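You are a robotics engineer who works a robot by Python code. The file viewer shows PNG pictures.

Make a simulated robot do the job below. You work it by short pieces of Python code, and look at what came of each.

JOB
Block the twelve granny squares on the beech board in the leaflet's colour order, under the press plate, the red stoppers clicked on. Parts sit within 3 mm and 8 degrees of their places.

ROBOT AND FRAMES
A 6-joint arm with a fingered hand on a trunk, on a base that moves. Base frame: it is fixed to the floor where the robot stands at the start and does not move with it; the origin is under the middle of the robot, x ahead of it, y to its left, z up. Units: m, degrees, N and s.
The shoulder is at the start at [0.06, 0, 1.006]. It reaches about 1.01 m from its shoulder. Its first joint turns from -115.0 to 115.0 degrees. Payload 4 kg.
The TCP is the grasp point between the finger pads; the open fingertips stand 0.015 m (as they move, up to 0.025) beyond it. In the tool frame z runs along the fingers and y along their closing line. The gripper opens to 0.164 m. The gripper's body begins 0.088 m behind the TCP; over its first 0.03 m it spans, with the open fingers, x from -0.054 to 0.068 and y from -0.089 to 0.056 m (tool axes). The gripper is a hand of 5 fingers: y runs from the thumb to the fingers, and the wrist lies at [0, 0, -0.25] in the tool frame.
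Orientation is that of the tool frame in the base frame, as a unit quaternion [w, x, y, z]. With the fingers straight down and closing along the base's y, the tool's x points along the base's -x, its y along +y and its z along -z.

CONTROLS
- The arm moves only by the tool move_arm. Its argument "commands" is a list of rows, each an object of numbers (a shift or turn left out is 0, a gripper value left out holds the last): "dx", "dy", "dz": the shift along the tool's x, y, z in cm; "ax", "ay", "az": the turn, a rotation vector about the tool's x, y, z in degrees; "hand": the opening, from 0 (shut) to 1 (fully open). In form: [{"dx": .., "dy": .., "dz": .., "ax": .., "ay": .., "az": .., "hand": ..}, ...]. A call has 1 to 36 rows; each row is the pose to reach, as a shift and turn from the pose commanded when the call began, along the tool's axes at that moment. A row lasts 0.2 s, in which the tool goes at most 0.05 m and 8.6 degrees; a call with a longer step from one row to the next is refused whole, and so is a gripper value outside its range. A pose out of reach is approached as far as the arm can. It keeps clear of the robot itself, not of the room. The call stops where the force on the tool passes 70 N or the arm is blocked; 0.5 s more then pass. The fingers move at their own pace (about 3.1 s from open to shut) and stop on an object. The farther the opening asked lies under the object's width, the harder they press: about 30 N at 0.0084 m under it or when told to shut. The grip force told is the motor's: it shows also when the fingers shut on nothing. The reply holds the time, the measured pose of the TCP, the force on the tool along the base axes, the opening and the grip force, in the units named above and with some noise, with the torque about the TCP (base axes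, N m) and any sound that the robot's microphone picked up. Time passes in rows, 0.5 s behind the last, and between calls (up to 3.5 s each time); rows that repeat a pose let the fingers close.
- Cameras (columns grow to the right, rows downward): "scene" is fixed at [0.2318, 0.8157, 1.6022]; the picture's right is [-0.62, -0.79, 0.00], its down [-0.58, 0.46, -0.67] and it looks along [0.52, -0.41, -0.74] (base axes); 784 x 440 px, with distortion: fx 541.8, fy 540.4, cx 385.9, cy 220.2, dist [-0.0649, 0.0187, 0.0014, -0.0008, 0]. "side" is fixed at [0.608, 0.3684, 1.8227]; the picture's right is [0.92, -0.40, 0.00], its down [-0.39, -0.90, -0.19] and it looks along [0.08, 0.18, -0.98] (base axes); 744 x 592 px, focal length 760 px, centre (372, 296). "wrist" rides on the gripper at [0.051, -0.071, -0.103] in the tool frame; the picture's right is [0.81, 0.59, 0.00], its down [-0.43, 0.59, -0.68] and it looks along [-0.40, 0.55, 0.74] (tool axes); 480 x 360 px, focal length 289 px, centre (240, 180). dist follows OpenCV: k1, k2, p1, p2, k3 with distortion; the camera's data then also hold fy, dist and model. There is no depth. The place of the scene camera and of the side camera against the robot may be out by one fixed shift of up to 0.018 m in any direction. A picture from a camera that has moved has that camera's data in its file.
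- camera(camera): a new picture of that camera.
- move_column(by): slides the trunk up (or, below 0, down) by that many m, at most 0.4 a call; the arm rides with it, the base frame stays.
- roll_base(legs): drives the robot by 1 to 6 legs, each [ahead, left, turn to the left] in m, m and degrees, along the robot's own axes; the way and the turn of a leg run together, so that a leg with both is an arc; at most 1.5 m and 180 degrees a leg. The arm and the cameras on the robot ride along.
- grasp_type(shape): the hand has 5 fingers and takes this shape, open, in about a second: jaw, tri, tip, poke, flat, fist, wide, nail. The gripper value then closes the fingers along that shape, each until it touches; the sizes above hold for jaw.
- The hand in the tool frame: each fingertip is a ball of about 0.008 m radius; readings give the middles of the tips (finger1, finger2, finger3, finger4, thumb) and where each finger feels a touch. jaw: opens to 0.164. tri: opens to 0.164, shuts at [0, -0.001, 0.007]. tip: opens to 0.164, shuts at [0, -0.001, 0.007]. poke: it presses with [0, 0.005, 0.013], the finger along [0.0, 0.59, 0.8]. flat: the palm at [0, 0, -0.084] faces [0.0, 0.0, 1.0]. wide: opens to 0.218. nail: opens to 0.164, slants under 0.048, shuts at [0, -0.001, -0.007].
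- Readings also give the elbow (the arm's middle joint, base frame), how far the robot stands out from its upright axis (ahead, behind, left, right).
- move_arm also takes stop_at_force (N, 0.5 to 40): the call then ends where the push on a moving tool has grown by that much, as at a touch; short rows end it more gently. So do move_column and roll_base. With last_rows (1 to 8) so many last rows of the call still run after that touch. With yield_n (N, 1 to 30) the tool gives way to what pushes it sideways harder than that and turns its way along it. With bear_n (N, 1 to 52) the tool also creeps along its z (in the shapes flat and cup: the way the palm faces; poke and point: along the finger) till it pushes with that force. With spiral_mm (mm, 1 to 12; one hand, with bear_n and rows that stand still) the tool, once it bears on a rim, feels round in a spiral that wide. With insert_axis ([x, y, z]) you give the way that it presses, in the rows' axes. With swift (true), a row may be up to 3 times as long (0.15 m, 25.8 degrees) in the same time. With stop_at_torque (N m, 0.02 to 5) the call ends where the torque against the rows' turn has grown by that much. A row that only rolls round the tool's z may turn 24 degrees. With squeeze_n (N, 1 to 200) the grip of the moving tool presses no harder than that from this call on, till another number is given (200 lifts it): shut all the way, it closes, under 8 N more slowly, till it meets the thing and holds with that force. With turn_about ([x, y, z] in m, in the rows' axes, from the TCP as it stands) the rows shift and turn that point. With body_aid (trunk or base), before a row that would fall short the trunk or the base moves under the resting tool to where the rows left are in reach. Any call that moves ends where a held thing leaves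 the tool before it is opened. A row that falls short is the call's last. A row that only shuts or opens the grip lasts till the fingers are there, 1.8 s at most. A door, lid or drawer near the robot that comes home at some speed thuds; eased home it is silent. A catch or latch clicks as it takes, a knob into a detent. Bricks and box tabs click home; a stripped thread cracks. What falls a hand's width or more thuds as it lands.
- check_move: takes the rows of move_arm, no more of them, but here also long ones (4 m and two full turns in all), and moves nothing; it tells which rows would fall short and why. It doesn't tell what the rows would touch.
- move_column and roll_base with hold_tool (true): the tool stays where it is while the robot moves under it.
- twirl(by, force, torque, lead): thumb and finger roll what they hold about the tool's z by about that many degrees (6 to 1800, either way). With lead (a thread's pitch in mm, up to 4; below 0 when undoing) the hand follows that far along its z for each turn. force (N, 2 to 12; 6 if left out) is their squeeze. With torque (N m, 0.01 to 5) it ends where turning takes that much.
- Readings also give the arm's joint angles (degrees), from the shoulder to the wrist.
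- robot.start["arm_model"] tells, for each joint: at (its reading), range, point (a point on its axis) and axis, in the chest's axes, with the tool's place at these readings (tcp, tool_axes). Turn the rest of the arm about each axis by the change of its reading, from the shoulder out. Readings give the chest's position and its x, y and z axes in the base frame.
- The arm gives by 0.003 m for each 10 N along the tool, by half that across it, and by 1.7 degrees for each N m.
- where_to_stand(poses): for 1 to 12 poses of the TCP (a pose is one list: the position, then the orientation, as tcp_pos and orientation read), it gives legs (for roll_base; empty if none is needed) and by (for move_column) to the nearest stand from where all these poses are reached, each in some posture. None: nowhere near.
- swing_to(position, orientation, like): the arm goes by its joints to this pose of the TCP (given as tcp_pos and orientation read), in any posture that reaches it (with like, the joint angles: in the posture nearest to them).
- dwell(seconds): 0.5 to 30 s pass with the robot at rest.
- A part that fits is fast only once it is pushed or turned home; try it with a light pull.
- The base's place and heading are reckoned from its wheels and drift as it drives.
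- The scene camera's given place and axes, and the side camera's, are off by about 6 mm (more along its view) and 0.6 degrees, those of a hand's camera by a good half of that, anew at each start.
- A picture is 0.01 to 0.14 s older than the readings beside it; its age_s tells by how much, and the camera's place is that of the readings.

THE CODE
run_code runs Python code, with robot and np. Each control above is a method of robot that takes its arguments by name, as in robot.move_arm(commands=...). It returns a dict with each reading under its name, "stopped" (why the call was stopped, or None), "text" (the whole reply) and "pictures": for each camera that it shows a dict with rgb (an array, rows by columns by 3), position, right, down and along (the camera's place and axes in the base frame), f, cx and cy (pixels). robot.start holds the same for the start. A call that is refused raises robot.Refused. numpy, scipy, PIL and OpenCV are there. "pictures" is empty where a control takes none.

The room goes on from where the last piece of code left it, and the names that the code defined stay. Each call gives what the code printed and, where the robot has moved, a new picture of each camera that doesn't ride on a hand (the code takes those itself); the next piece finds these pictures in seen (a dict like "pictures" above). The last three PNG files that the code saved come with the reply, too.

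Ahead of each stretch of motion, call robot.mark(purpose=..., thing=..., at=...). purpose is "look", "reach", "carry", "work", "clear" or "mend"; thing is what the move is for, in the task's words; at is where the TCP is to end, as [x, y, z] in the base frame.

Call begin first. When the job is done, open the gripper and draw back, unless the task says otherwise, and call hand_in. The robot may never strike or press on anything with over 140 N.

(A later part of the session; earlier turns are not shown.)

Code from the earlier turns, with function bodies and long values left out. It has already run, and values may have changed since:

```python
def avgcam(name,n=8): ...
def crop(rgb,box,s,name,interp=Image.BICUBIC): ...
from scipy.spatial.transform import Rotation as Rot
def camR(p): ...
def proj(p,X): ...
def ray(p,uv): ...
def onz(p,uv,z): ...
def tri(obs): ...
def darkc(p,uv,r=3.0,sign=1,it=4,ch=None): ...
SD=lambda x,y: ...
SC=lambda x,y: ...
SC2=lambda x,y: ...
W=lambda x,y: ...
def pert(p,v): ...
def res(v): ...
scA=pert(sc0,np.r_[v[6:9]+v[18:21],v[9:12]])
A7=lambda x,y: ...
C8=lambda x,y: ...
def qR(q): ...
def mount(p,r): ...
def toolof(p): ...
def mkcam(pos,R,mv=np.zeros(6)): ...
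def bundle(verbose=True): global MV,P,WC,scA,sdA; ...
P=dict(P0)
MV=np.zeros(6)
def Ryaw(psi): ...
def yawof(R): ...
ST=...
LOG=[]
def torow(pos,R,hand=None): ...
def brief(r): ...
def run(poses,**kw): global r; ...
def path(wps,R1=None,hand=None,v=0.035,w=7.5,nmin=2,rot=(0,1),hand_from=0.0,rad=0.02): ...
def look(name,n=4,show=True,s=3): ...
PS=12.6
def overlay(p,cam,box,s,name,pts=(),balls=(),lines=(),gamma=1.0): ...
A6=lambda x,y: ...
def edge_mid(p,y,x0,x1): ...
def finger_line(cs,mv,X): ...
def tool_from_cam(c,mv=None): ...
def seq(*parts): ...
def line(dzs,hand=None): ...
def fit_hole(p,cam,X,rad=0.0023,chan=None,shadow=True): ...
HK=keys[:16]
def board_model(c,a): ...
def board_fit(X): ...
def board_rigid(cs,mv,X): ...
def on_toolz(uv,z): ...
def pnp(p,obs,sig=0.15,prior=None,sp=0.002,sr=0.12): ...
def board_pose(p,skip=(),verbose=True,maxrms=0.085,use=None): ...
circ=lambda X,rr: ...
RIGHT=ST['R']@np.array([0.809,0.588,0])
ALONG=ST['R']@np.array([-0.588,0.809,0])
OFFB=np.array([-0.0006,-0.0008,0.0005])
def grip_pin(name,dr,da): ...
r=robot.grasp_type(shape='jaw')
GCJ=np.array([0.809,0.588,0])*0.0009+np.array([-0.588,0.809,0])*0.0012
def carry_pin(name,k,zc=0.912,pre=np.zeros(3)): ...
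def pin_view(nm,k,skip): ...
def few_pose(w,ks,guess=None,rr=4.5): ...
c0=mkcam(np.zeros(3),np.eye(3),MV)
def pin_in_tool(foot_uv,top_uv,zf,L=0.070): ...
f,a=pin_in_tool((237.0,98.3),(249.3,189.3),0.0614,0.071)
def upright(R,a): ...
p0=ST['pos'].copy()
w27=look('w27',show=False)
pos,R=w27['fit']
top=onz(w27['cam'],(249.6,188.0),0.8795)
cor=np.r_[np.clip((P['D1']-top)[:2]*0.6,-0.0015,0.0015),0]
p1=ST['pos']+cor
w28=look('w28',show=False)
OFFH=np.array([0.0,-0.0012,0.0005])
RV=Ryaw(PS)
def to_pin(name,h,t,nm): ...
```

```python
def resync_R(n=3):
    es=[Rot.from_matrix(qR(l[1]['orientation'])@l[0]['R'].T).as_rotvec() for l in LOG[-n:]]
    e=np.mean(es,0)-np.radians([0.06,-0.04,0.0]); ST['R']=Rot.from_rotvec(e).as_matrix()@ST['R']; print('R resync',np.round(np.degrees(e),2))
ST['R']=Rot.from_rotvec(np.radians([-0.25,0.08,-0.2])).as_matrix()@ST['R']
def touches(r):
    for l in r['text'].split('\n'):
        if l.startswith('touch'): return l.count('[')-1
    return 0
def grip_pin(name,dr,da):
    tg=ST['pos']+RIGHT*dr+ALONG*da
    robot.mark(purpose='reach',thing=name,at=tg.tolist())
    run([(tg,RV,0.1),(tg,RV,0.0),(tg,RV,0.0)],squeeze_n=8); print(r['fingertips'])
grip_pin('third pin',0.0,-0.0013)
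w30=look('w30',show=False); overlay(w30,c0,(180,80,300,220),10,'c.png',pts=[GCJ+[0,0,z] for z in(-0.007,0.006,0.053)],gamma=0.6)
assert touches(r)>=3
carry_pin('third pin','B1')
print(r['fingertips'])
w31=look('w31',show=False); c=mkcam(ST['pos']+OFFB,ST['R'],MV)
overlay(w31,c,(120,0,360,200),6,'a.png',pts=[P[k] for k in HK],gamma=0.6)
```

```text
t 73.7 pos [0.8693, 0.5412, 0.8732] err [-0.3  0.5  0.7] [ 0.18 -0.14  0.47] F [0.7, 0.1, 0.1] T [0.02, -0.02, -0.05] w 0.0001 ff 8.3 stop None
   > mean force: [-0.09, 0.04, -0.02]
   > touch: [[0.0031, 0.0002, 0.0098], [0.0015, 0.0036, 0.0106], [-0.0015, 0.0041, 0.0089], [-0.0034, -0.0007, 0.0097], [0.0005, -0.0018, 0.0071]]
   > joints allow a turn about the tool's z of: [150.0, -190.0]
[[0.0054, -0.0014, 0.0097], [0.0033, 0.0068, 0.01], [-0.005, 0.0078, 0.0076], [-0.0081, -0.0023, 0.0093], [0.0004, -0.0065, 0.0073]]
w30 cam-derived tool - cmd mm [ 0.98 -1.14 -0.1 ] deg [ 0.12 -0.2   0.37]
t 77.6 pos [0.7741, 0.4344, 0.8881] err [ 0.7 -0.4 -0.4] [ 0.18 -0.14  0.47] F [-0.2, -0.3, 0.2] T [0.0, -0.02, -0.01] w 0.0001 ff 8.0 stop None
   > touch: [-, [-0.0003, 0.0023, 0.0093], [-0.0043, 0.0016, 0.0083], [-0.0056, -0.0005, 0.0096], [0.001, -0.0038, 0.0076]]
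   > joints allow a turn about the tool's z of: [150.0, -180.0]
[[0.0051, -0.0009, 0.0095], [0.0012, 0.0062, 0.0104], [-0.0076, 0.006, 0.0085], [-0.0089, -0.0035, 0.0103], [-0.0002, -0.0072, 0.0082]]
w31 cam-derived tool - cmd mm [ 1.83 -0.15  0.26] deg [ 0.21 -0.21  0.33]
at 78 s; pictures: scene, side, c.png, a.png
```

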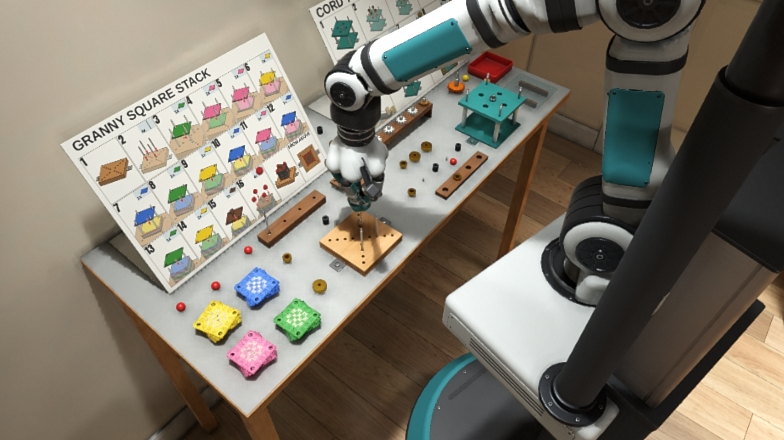

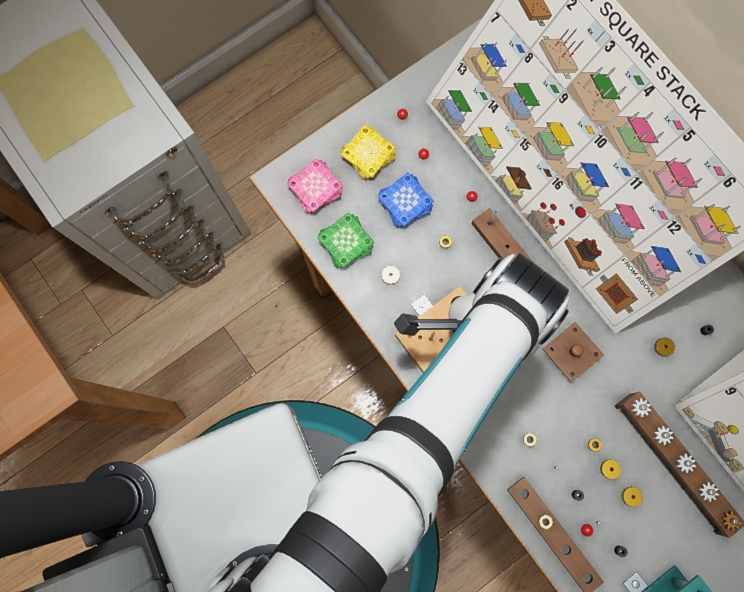

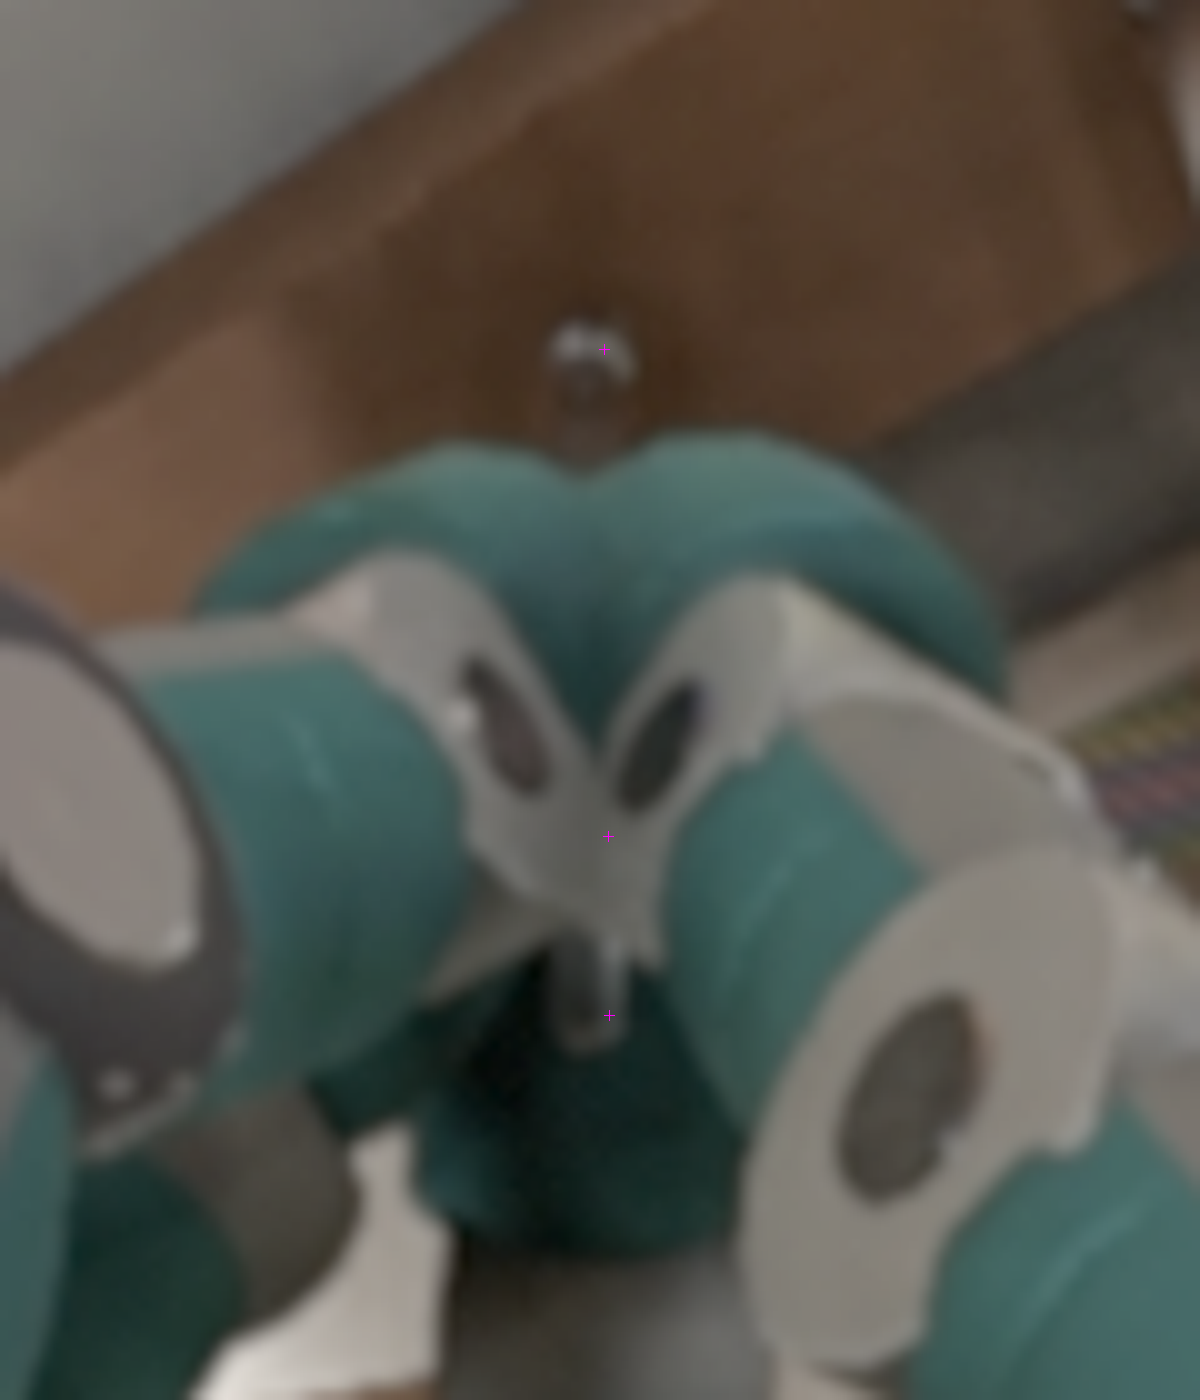

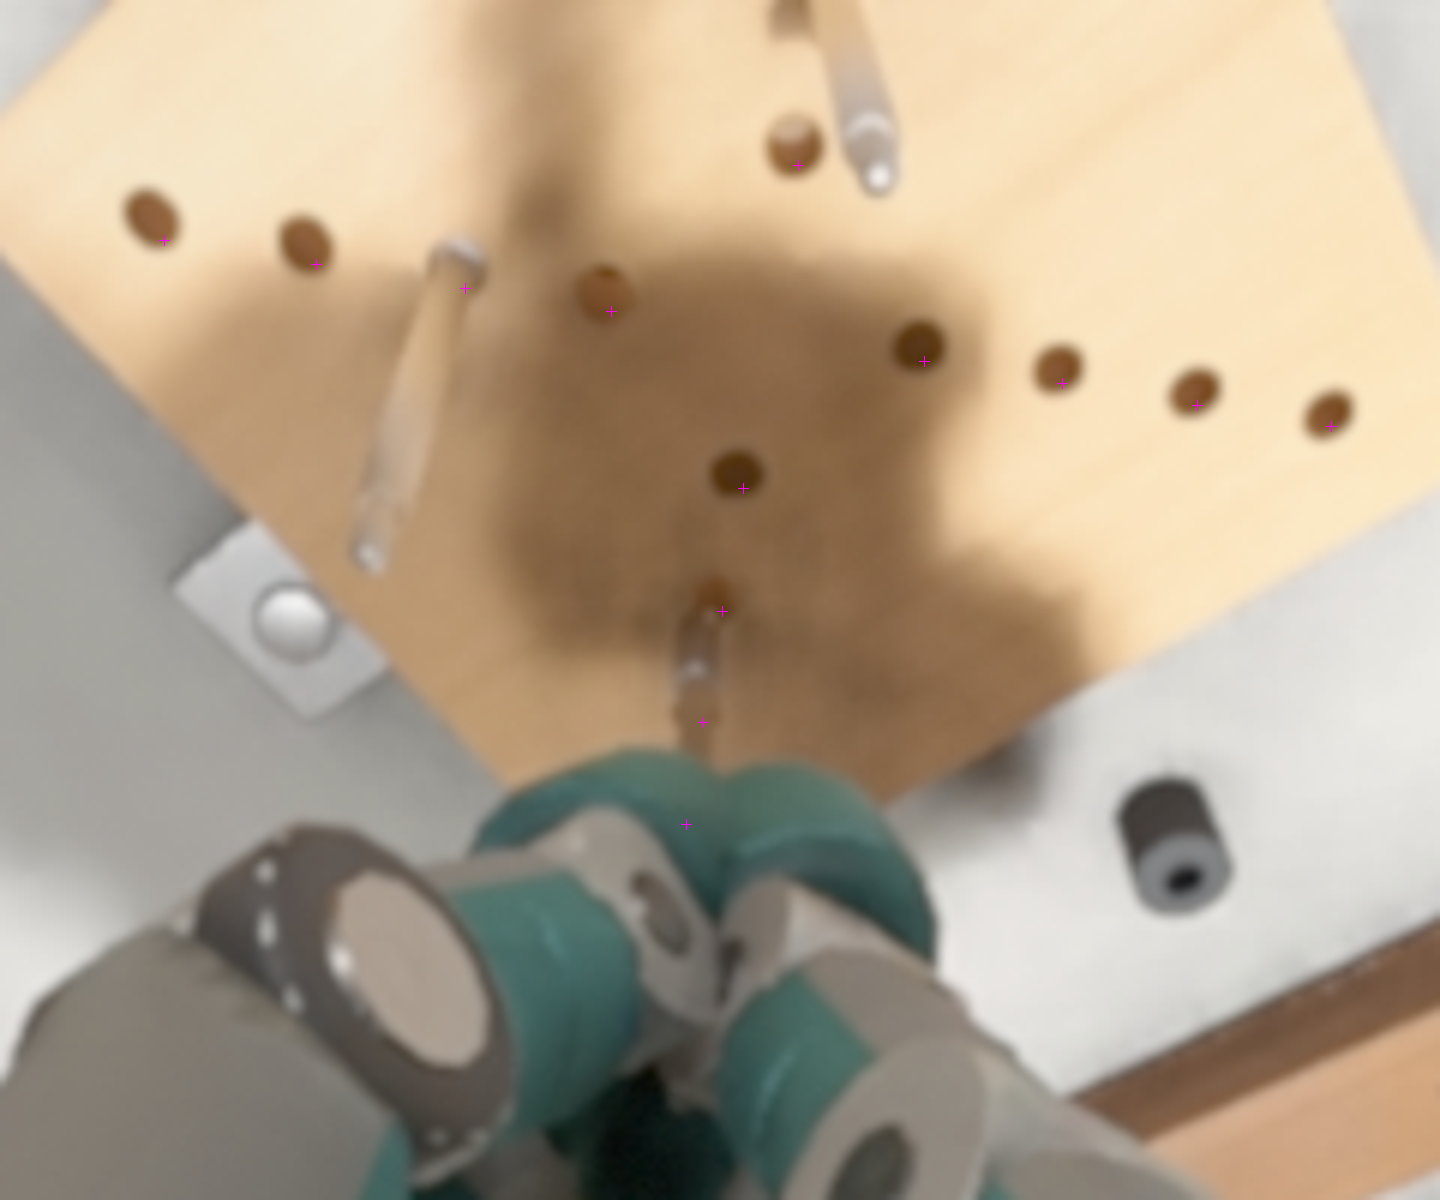

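```python
def Rmeas(p):
    return Rot.from_matrix([p['tool'][1],qR(p['r']['orientation'])]).mean().as_matrix()
def board_pose(p,skip=(),verbose=True,maxrms=0.085,use=None):
    pr=((p['tool'][0]+np.array(p['r']['tcp_pos']))/2,Rmeas(p)); pos,R=pr
    for it in range(3):
        c=mkcam(pos,R,MV); obs=[]; ks=[]
        for k in (use or HK):
            if k in skip: continue
            o=fit_hole(p,c,P[k])
            if o is None or o[1]<0.3 or o[2]>(maxrms if it else 0.15) or not 2.0<o[3]<2.75: continue
            obs.append((P[k],o[0])); ks.append(k)
        if len(obs)<2: print('too few holes'); break
        pos,R,e=pnp(p,obs,prior=pr,sp=0.0012,sr=0.12)
    if verbose and len(obs)>=2: print('board pnp n',len(ks),'rms',np.round(np.sqrt((e**2).mean()),2),'tool',np.round(pos,5),'-cmd',np.round((pos-p['st']['pos'])*1e3,2),'-read',np.round((pos-pr[0])*1e3,2),'rot',np.round(np.degrees(Rot.from_matrix(R@p['st']['R'].T).as_rotvec()),2),ks)
    p['fit']=(pos,R); p['cam']=mkcam(pos,R,MV); return pos,R
pos,R=board_pose(w31,skip=['B1','B2','B3','C1','D1'])
overlay(w31,w31['cam'],(222,88,257,128),30,'a.png',pts=[P['B1']]+[pos+R@(GCJ+[0,0,z]) for z in (0.06,0.065)],lines=[circ(P['B1'],0.0023)],gamma=0.6)
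print('hole px',proj(w31['cam'],P['B1']))
for k,uv in(('C1',(120+370/6,555/6)),('D1',(120+878/6,176/6))): print(k,'top-hole',np.round((onz(w31['cam'],uv,0.8795)-P[k])*1e3,2))
sc=avgcam('scene'); overlay(sc,scA,(345,200,375,235),30,'b.png',pts=[P['B1']]+[pos+R@on_toolz(np.array([236.5,103.5]),z) for z in(0.060,0.063,0.066)],gamma=0.6)
```

```text
board pnp n 7 rms 0.04 tool [0.77457 0.43384 0.88836] -cmd [ 1.12 -1.   -0.14] -read [-0.12 -0.7  -0.07] rot [ 0.19 -0.18  0.39] ['A0', 'A1', 'A2', 'A3', 'B0', 'C2', 'C3']
hole px [[239.19540487  99.90552292]]
C1 top-hole [-0.31  0.51 60.14]
D1 top-hole [-6.000e-02  1.200e-01  6.014e+01]
at 78 s; pictures: a.png, b.png
```

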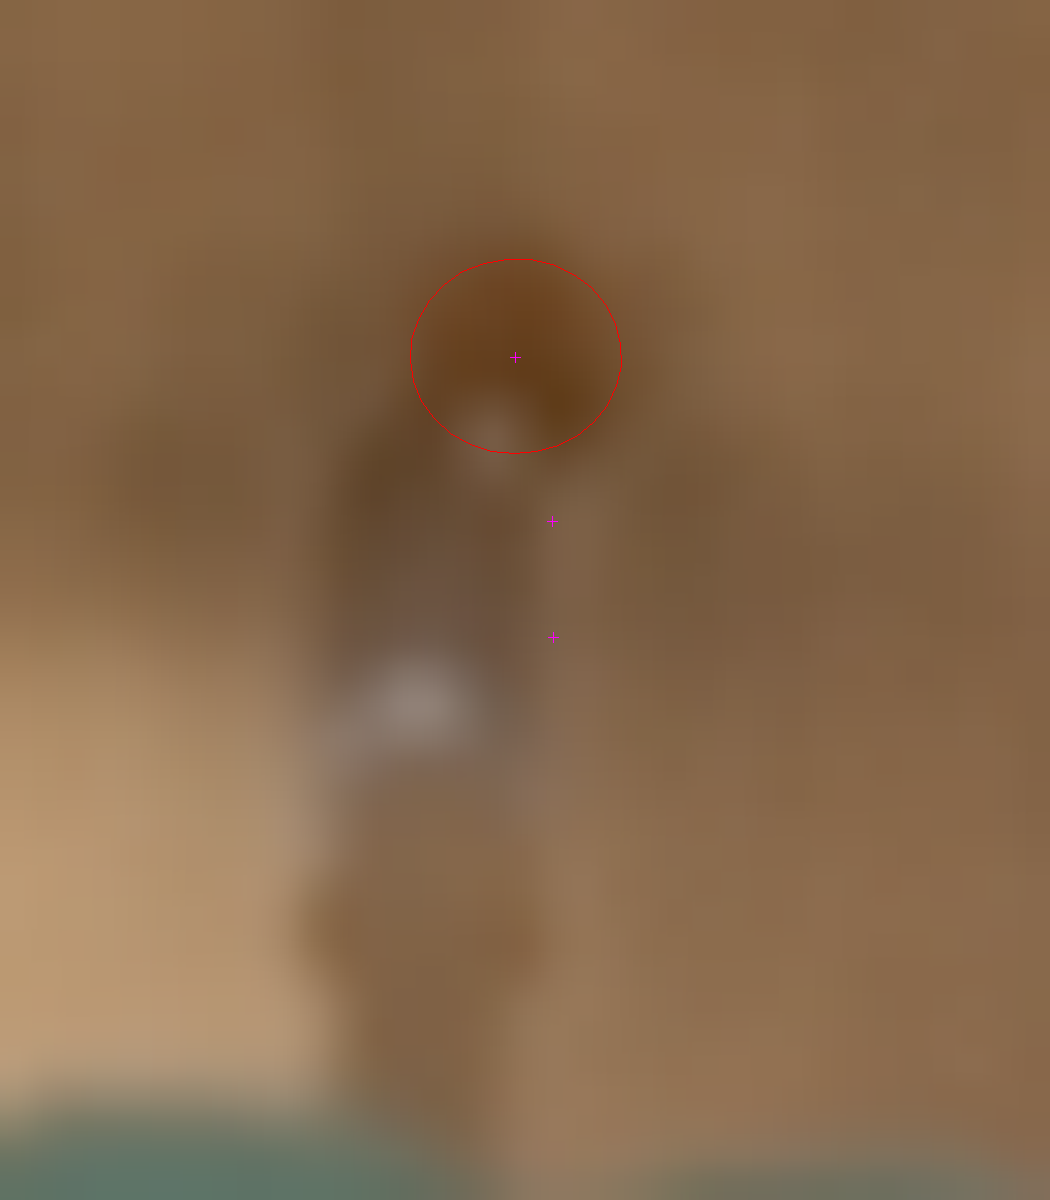

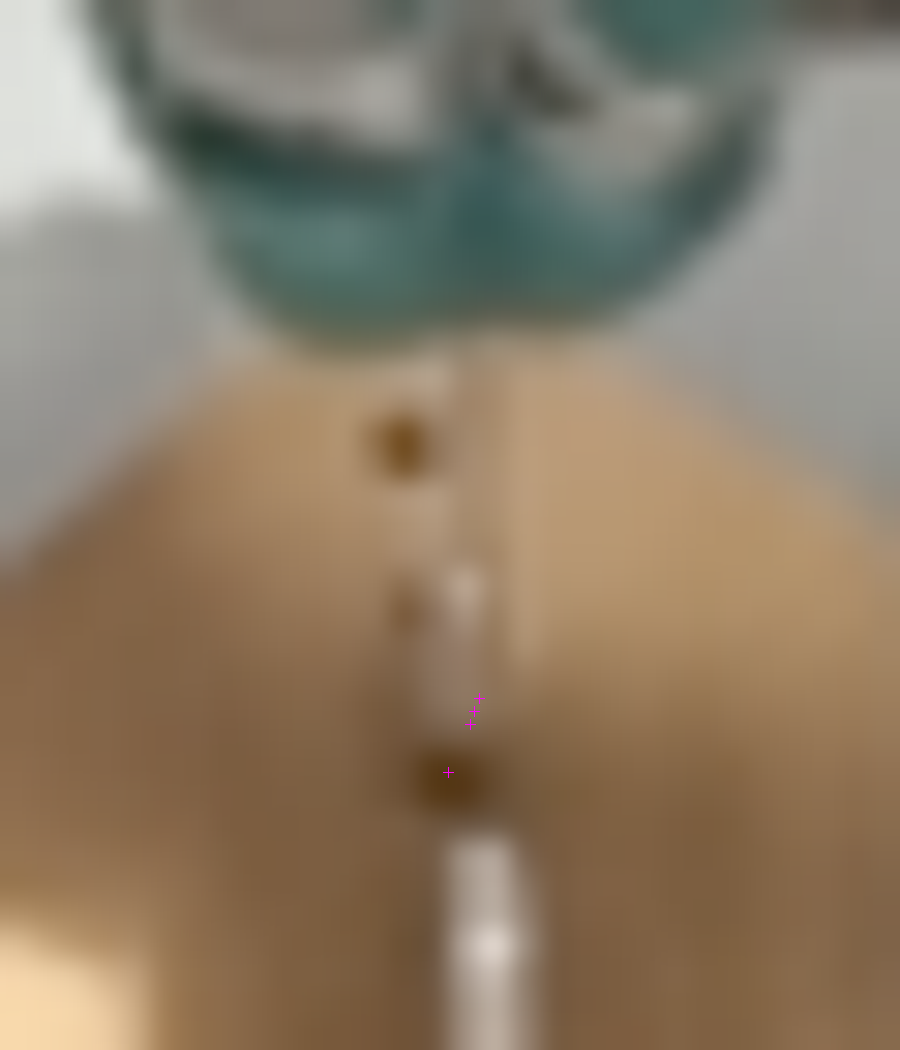

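```python
def insert_pin(name,k,w,uv,zf,nm,skip):
    pos,R=w['fit']; f=on_toolz(np.array(uv),zf); d=P[k]-(pos+R@f); print('foot->hole',np.round(d*1e3,2))
    tg=ST['pos']+np.r_[d[:2],0]; z0=ST['pos'][2]+d[2]
    robot.mark(purpose='carry',thing=name,at=[tg[0],tg[1],z0-0.013])
    zs=[max(-d[2]-0.0003,0.002),0.0015,0.0004,-0.0007,-0.0018,-0.003,-0.0045,-0.0065,-0.0085,-0.0105,-0.012,-0.0133,-0.0145,-0.0157]
    run([(np.r_[tg[:2],z0+z],ST['R'],None) for z in zs],stop_at_force=3)
    w=look(nm,show=False); pos,R=board_pose(w,skip=skip); print('foot-hole',np.round((pos+R@f-P[k])*1e3,2))
    if r['stopped']: ST['pos']=np.r_[ST['aim'][0][:2],pos[2]-0.0005]
    overlay(w,w['cam'],(180,60,300,200),9,'a.png',pts=[P[k]],lines=[circ(P[k],0.0023)],gamma=0.6)
    return w
w32=insert_pin('third pin','B1',w31,(236.7,104.0),0.0655,'w32',['B1','B2','B3','C1','D1'])
```

```text
foot->hole [-0.33  1.91 -3.5 ]
t 81.1 pos [0.7746, 0.4365, 0.87] err [ 1.5 -0.2  0.7] [ 0.18 -0.14  0.47] F [0.4, -0.2, -0.4] T [0.01, 0.02, -0.01] w 0.0001 ff 8.1 stop stopped in row 14: the force on the tool changed by as much as was asked; the commanded pose now lies on the row's line, as far along as the tool got
   > touch: [[0.0025, -0.0003, 0.0096], -, [-0.0028, 0.0027, 0.008], [-0.0042, -0.0002, 0.0096], [-0.0009, -0.0016, 0.0063]]
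   > joints allow a turn about the tool's z of: [150.0, -180.0]
   > stopped in row 14: the force on the tool changed by as much as was asked; the commanded pose now lies on the row's line, as far along as the tool got
w32 cam-derived tool - cmd mm [-0.06  0.12  0.16] deg [ 0.16 -0.19  0.34]
board pnp n 7 rms 0.09 tool [0.77441 0.43595 0.87008] -cmd [-0.19 -0.55  0.08] -read [-0.17 -0.61 -0.  ] rot [ 0.17 -0.19  0.39] ['A0', 'A1', 'A2', 'A3', 'B0', 'C2', 'C3']
foot-hole [  0.19   0.18 -14.79]
at 81 s; pictures: scene, side, a.png
```

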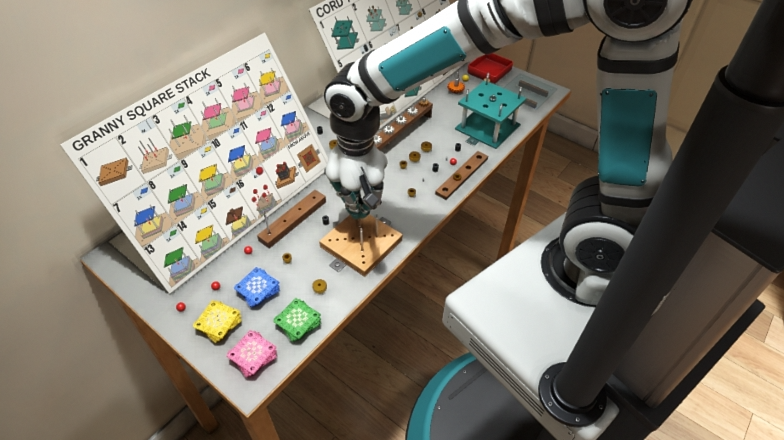

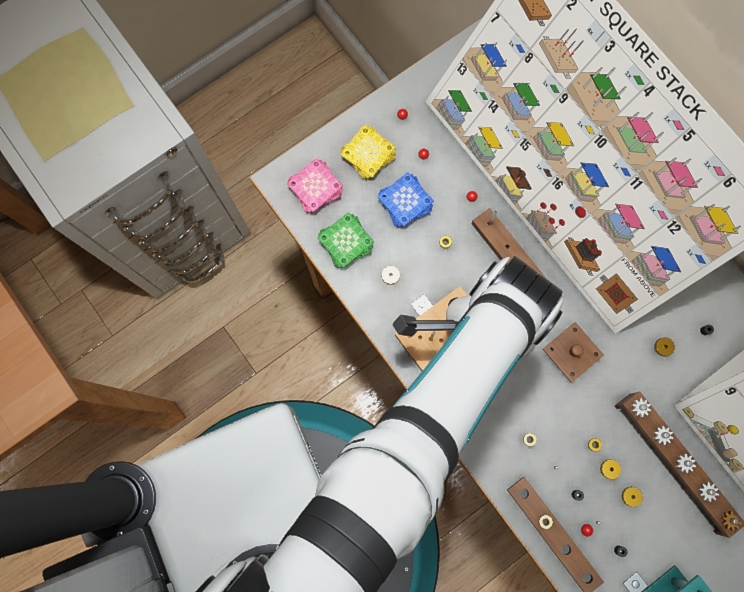

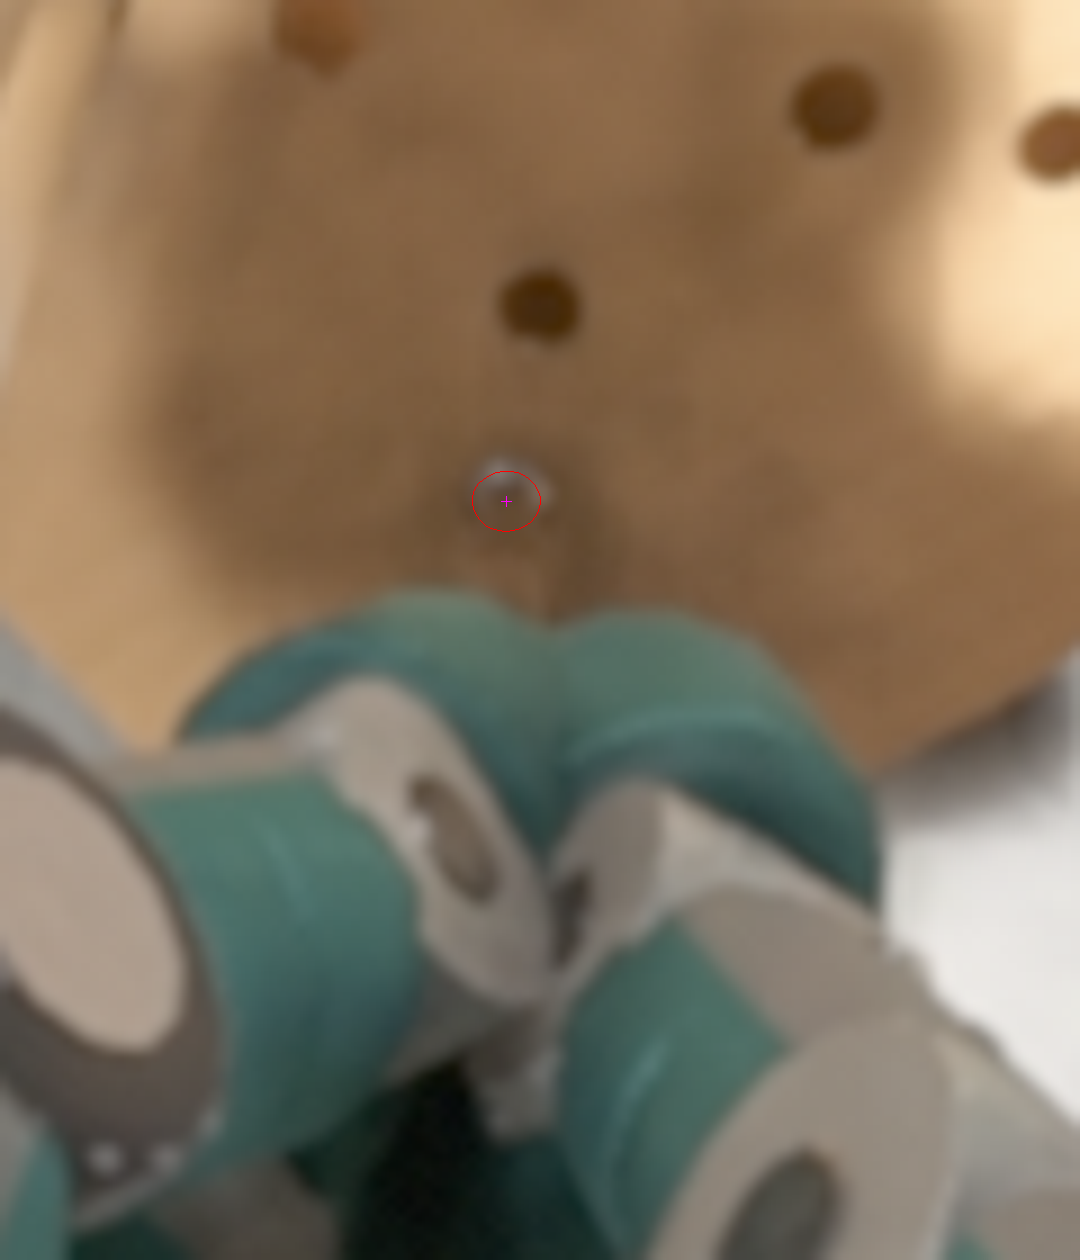

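```python
robot.mark(purpose='clear',thing='third pin',at=ST['pos'].tolist())
run([(ST['pos'],ST['R'],0.125)])
OFFH=np.array([0.0009,-0.0009,0.0001])
to_pin('fourth pin','h1','t1','w33')
```

```text
t 82.7 pos [0.7747, 0.4365, 0.8699] err [ 1.6 -0.2  0.3] [ 0.18 -0.14  0.47] F [-0.1, -0.7, -0.2] T [0.02, -0.03, 0.03] w 0.0199 ff 0.1 stop None
   > mean force: [-0.07, 0.17, 0.4]
   > joints allow a turn about the tool's z of: [150.0, -180.0]
t 85.8 pos [0.8614, 0.5782, 0.8734] err [ 0.5 -0.8  0.5] [ 0.18 -0.14  0.47] F [0.1, -0.8, -0.4] T [-0.01, 0.01, -0.01] w 0.0203 ff 0.1 stop None
   > joints allow a turn about the tool's z of: [140.0, -190.0]
w33 cam-derived tool - cmd mm [ 0.44 -0.62  1.73] deg [ 0.13 -0.15  0.33]
at 86 s; pictures: scene, side, a.png, b.png
```

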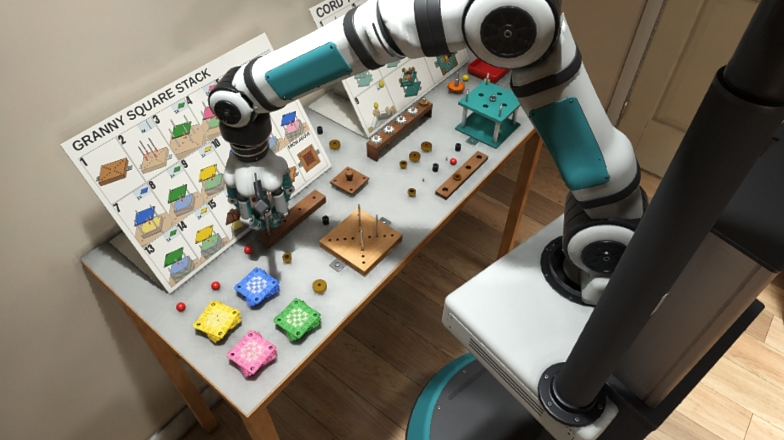

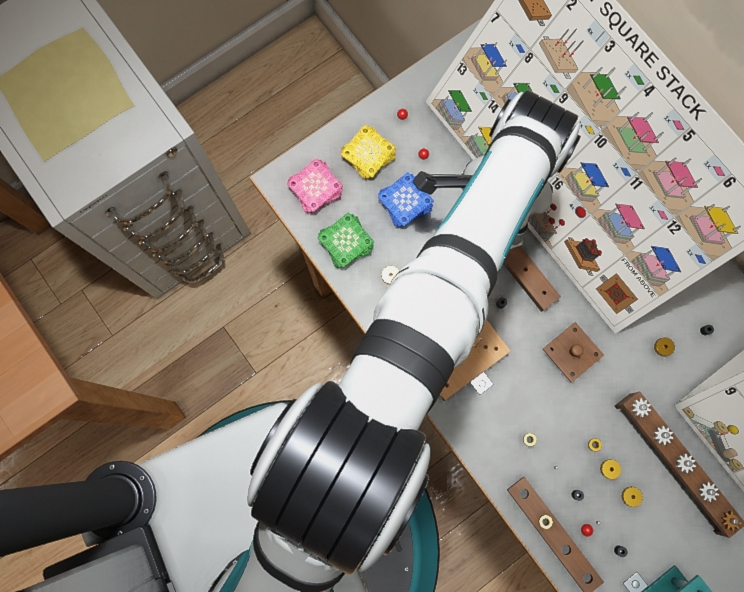

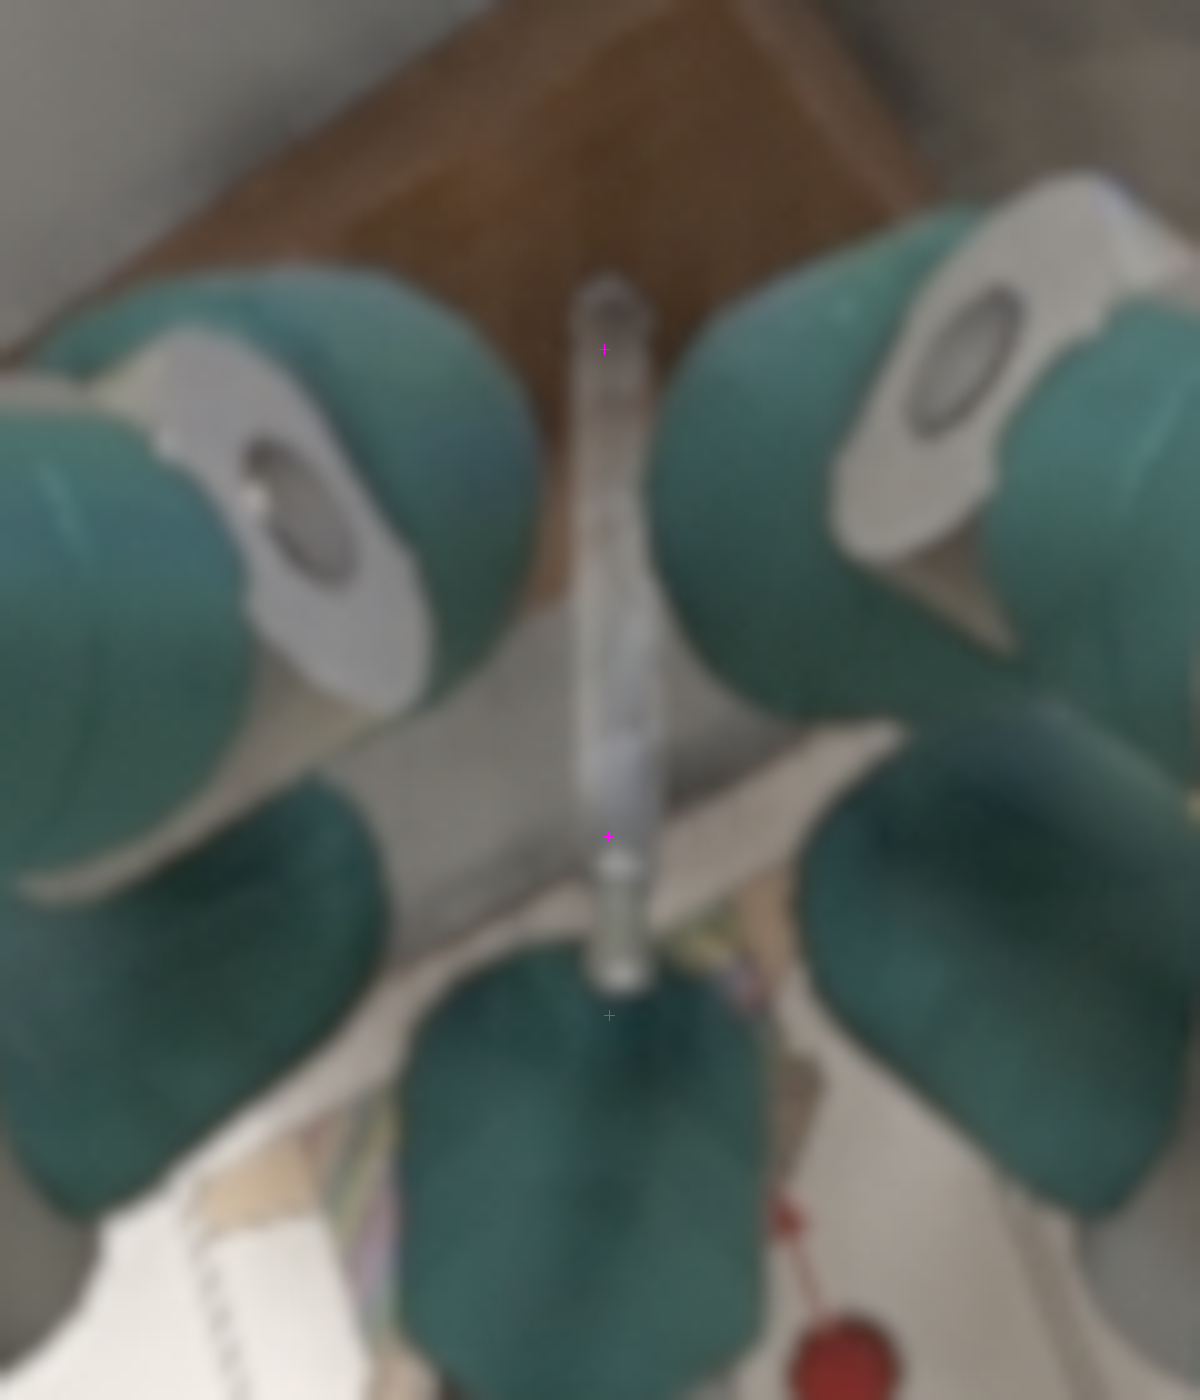

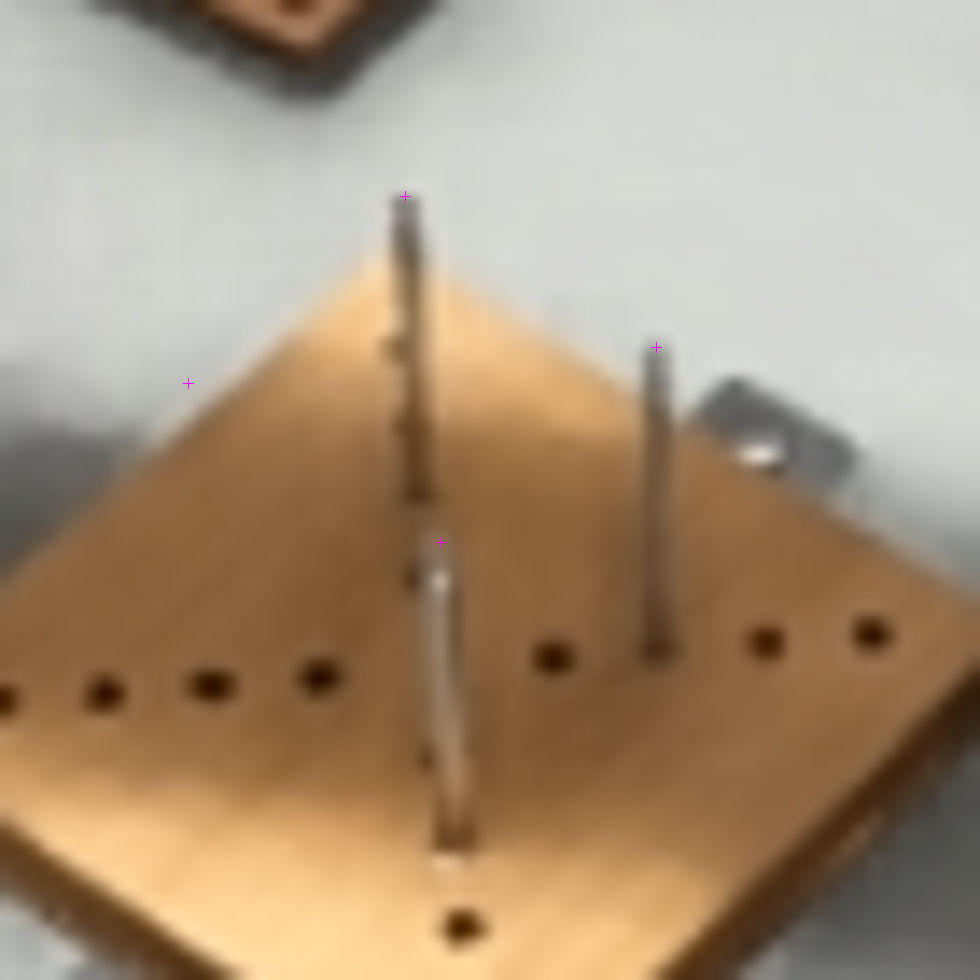

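```python
grip_pin('fourth pin',0.0010,-0.0020)
w34=look('w34',show=False); overlay(w34,c0,(180,80,300,220),10,'c.png',pts=[GCJ+[0,0,z] for z in(-0.007,0.006,0.053)],gamma=0.6)
assert touches(r)>=3
OFFB=np.array([0.0012,-0.0009,0.0]); GCJ=np.array([-0.588,0.809,0])*0.001+np.array([0.809,0.588,0])*(-0.0003)
carry_pin('fourth pin','A1')
print(r['fingertips'])
w35=look('w35',show=False); pos,R=board_pose(w35,skip=['A1','B1','C1','D1'])
overlay(w35,w35['cam'],(120,0,360,200),6,'b.png',pts=[P[k] for k in HK],gamma=0.6)
overlay(w35,w35['cam'],(222,88,257,128),30,'a.png',pts=[P['A1']]+[pos+R@(GCJ+[0,0,z]) for z in (0.06,0.065)],lines=[circ(P['A1'],0.0023)],gamma=0.6)
```

```text
t 87.7 pos [0.8604, 0.5792, 0.8745] err [ 0.9 -1.5  1.6] [ 0.27 -0.21  0.47] F [0.6, -0.5, 0.2] T [-0.02, -0.05, 0.01] w 0.0 ff 6.2 stop None
   > mean force: [0.48, -0.14, 0.07]
   > touch: [[0.0023, -0.0016, 0.0061], [0.0003, 0.0038, 0.0083], [-0.0011, 0.0027, 0.0108], [-0.0016, 0.0001, 0.0067], [0.0001, -0.0018, 0.008]]
   > joints allow a turn about the tool's z of: [140.0, -190.0]
[[0.0069, -0.0014, 0.0074], [0.0049, 0.0055, 0.0081], [-0.0031, 0.0068, 0.0113], [-0.007, -0.0017, 0.0071], [0.0006, -0.0072, 0.0077]]
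w34 cam-derived tool - cmd mm [ 1.47 -2.49  0.55] deg [ 0.16 -0.18  0.39]
t 91.4 pos [0.7636, 0.4784, 0.8895] err [0.6 1.5 0.5] [ 0.27 -0.21  0.47] F [0.5, 0.3, -0.8] T [0.02, 0.0, 0.01] w 0.0 ff 5.9 stop None
   > touch: [[0.0021, -0.0022, 0.0067], [0.0018, 0.0024, 0.0093], [-0.0018, 0.0026, 0.0091], [-0.0019, -0.0007, 0.007], [0.0006, -0.0021, 0.0076]]
   > joints allow a turn about the tool's z of: [150.0, -190.0]
[[0.0069, -0.0014, 0.0074], [0.0049, 0.0055, 0.0081], [-0.0014, 0.0074, 0.0103], [-0.0084, -0.0025, 0.0071], [0.0006, -0.0072, 0.0077]]
w35 cam-derived tool - cmd mm [ 1.63 -1.51 -0.15] deg [ 0.12 -0.17  0.31]
board pnp n 7 rms 0.11 tool [0.76415 0.47628 0.88942] -cmd [ 1.2  -0.63  0.42] -read [ 0.06 -0.62  0.25] rot [ 0.12 -0.17  0.45] ['A0', 'A2', 'A3', 'B0', 'C0', 'C2', 'C3']
at 91 s; pictures: scene, side, c.png, b.png, a.png
```

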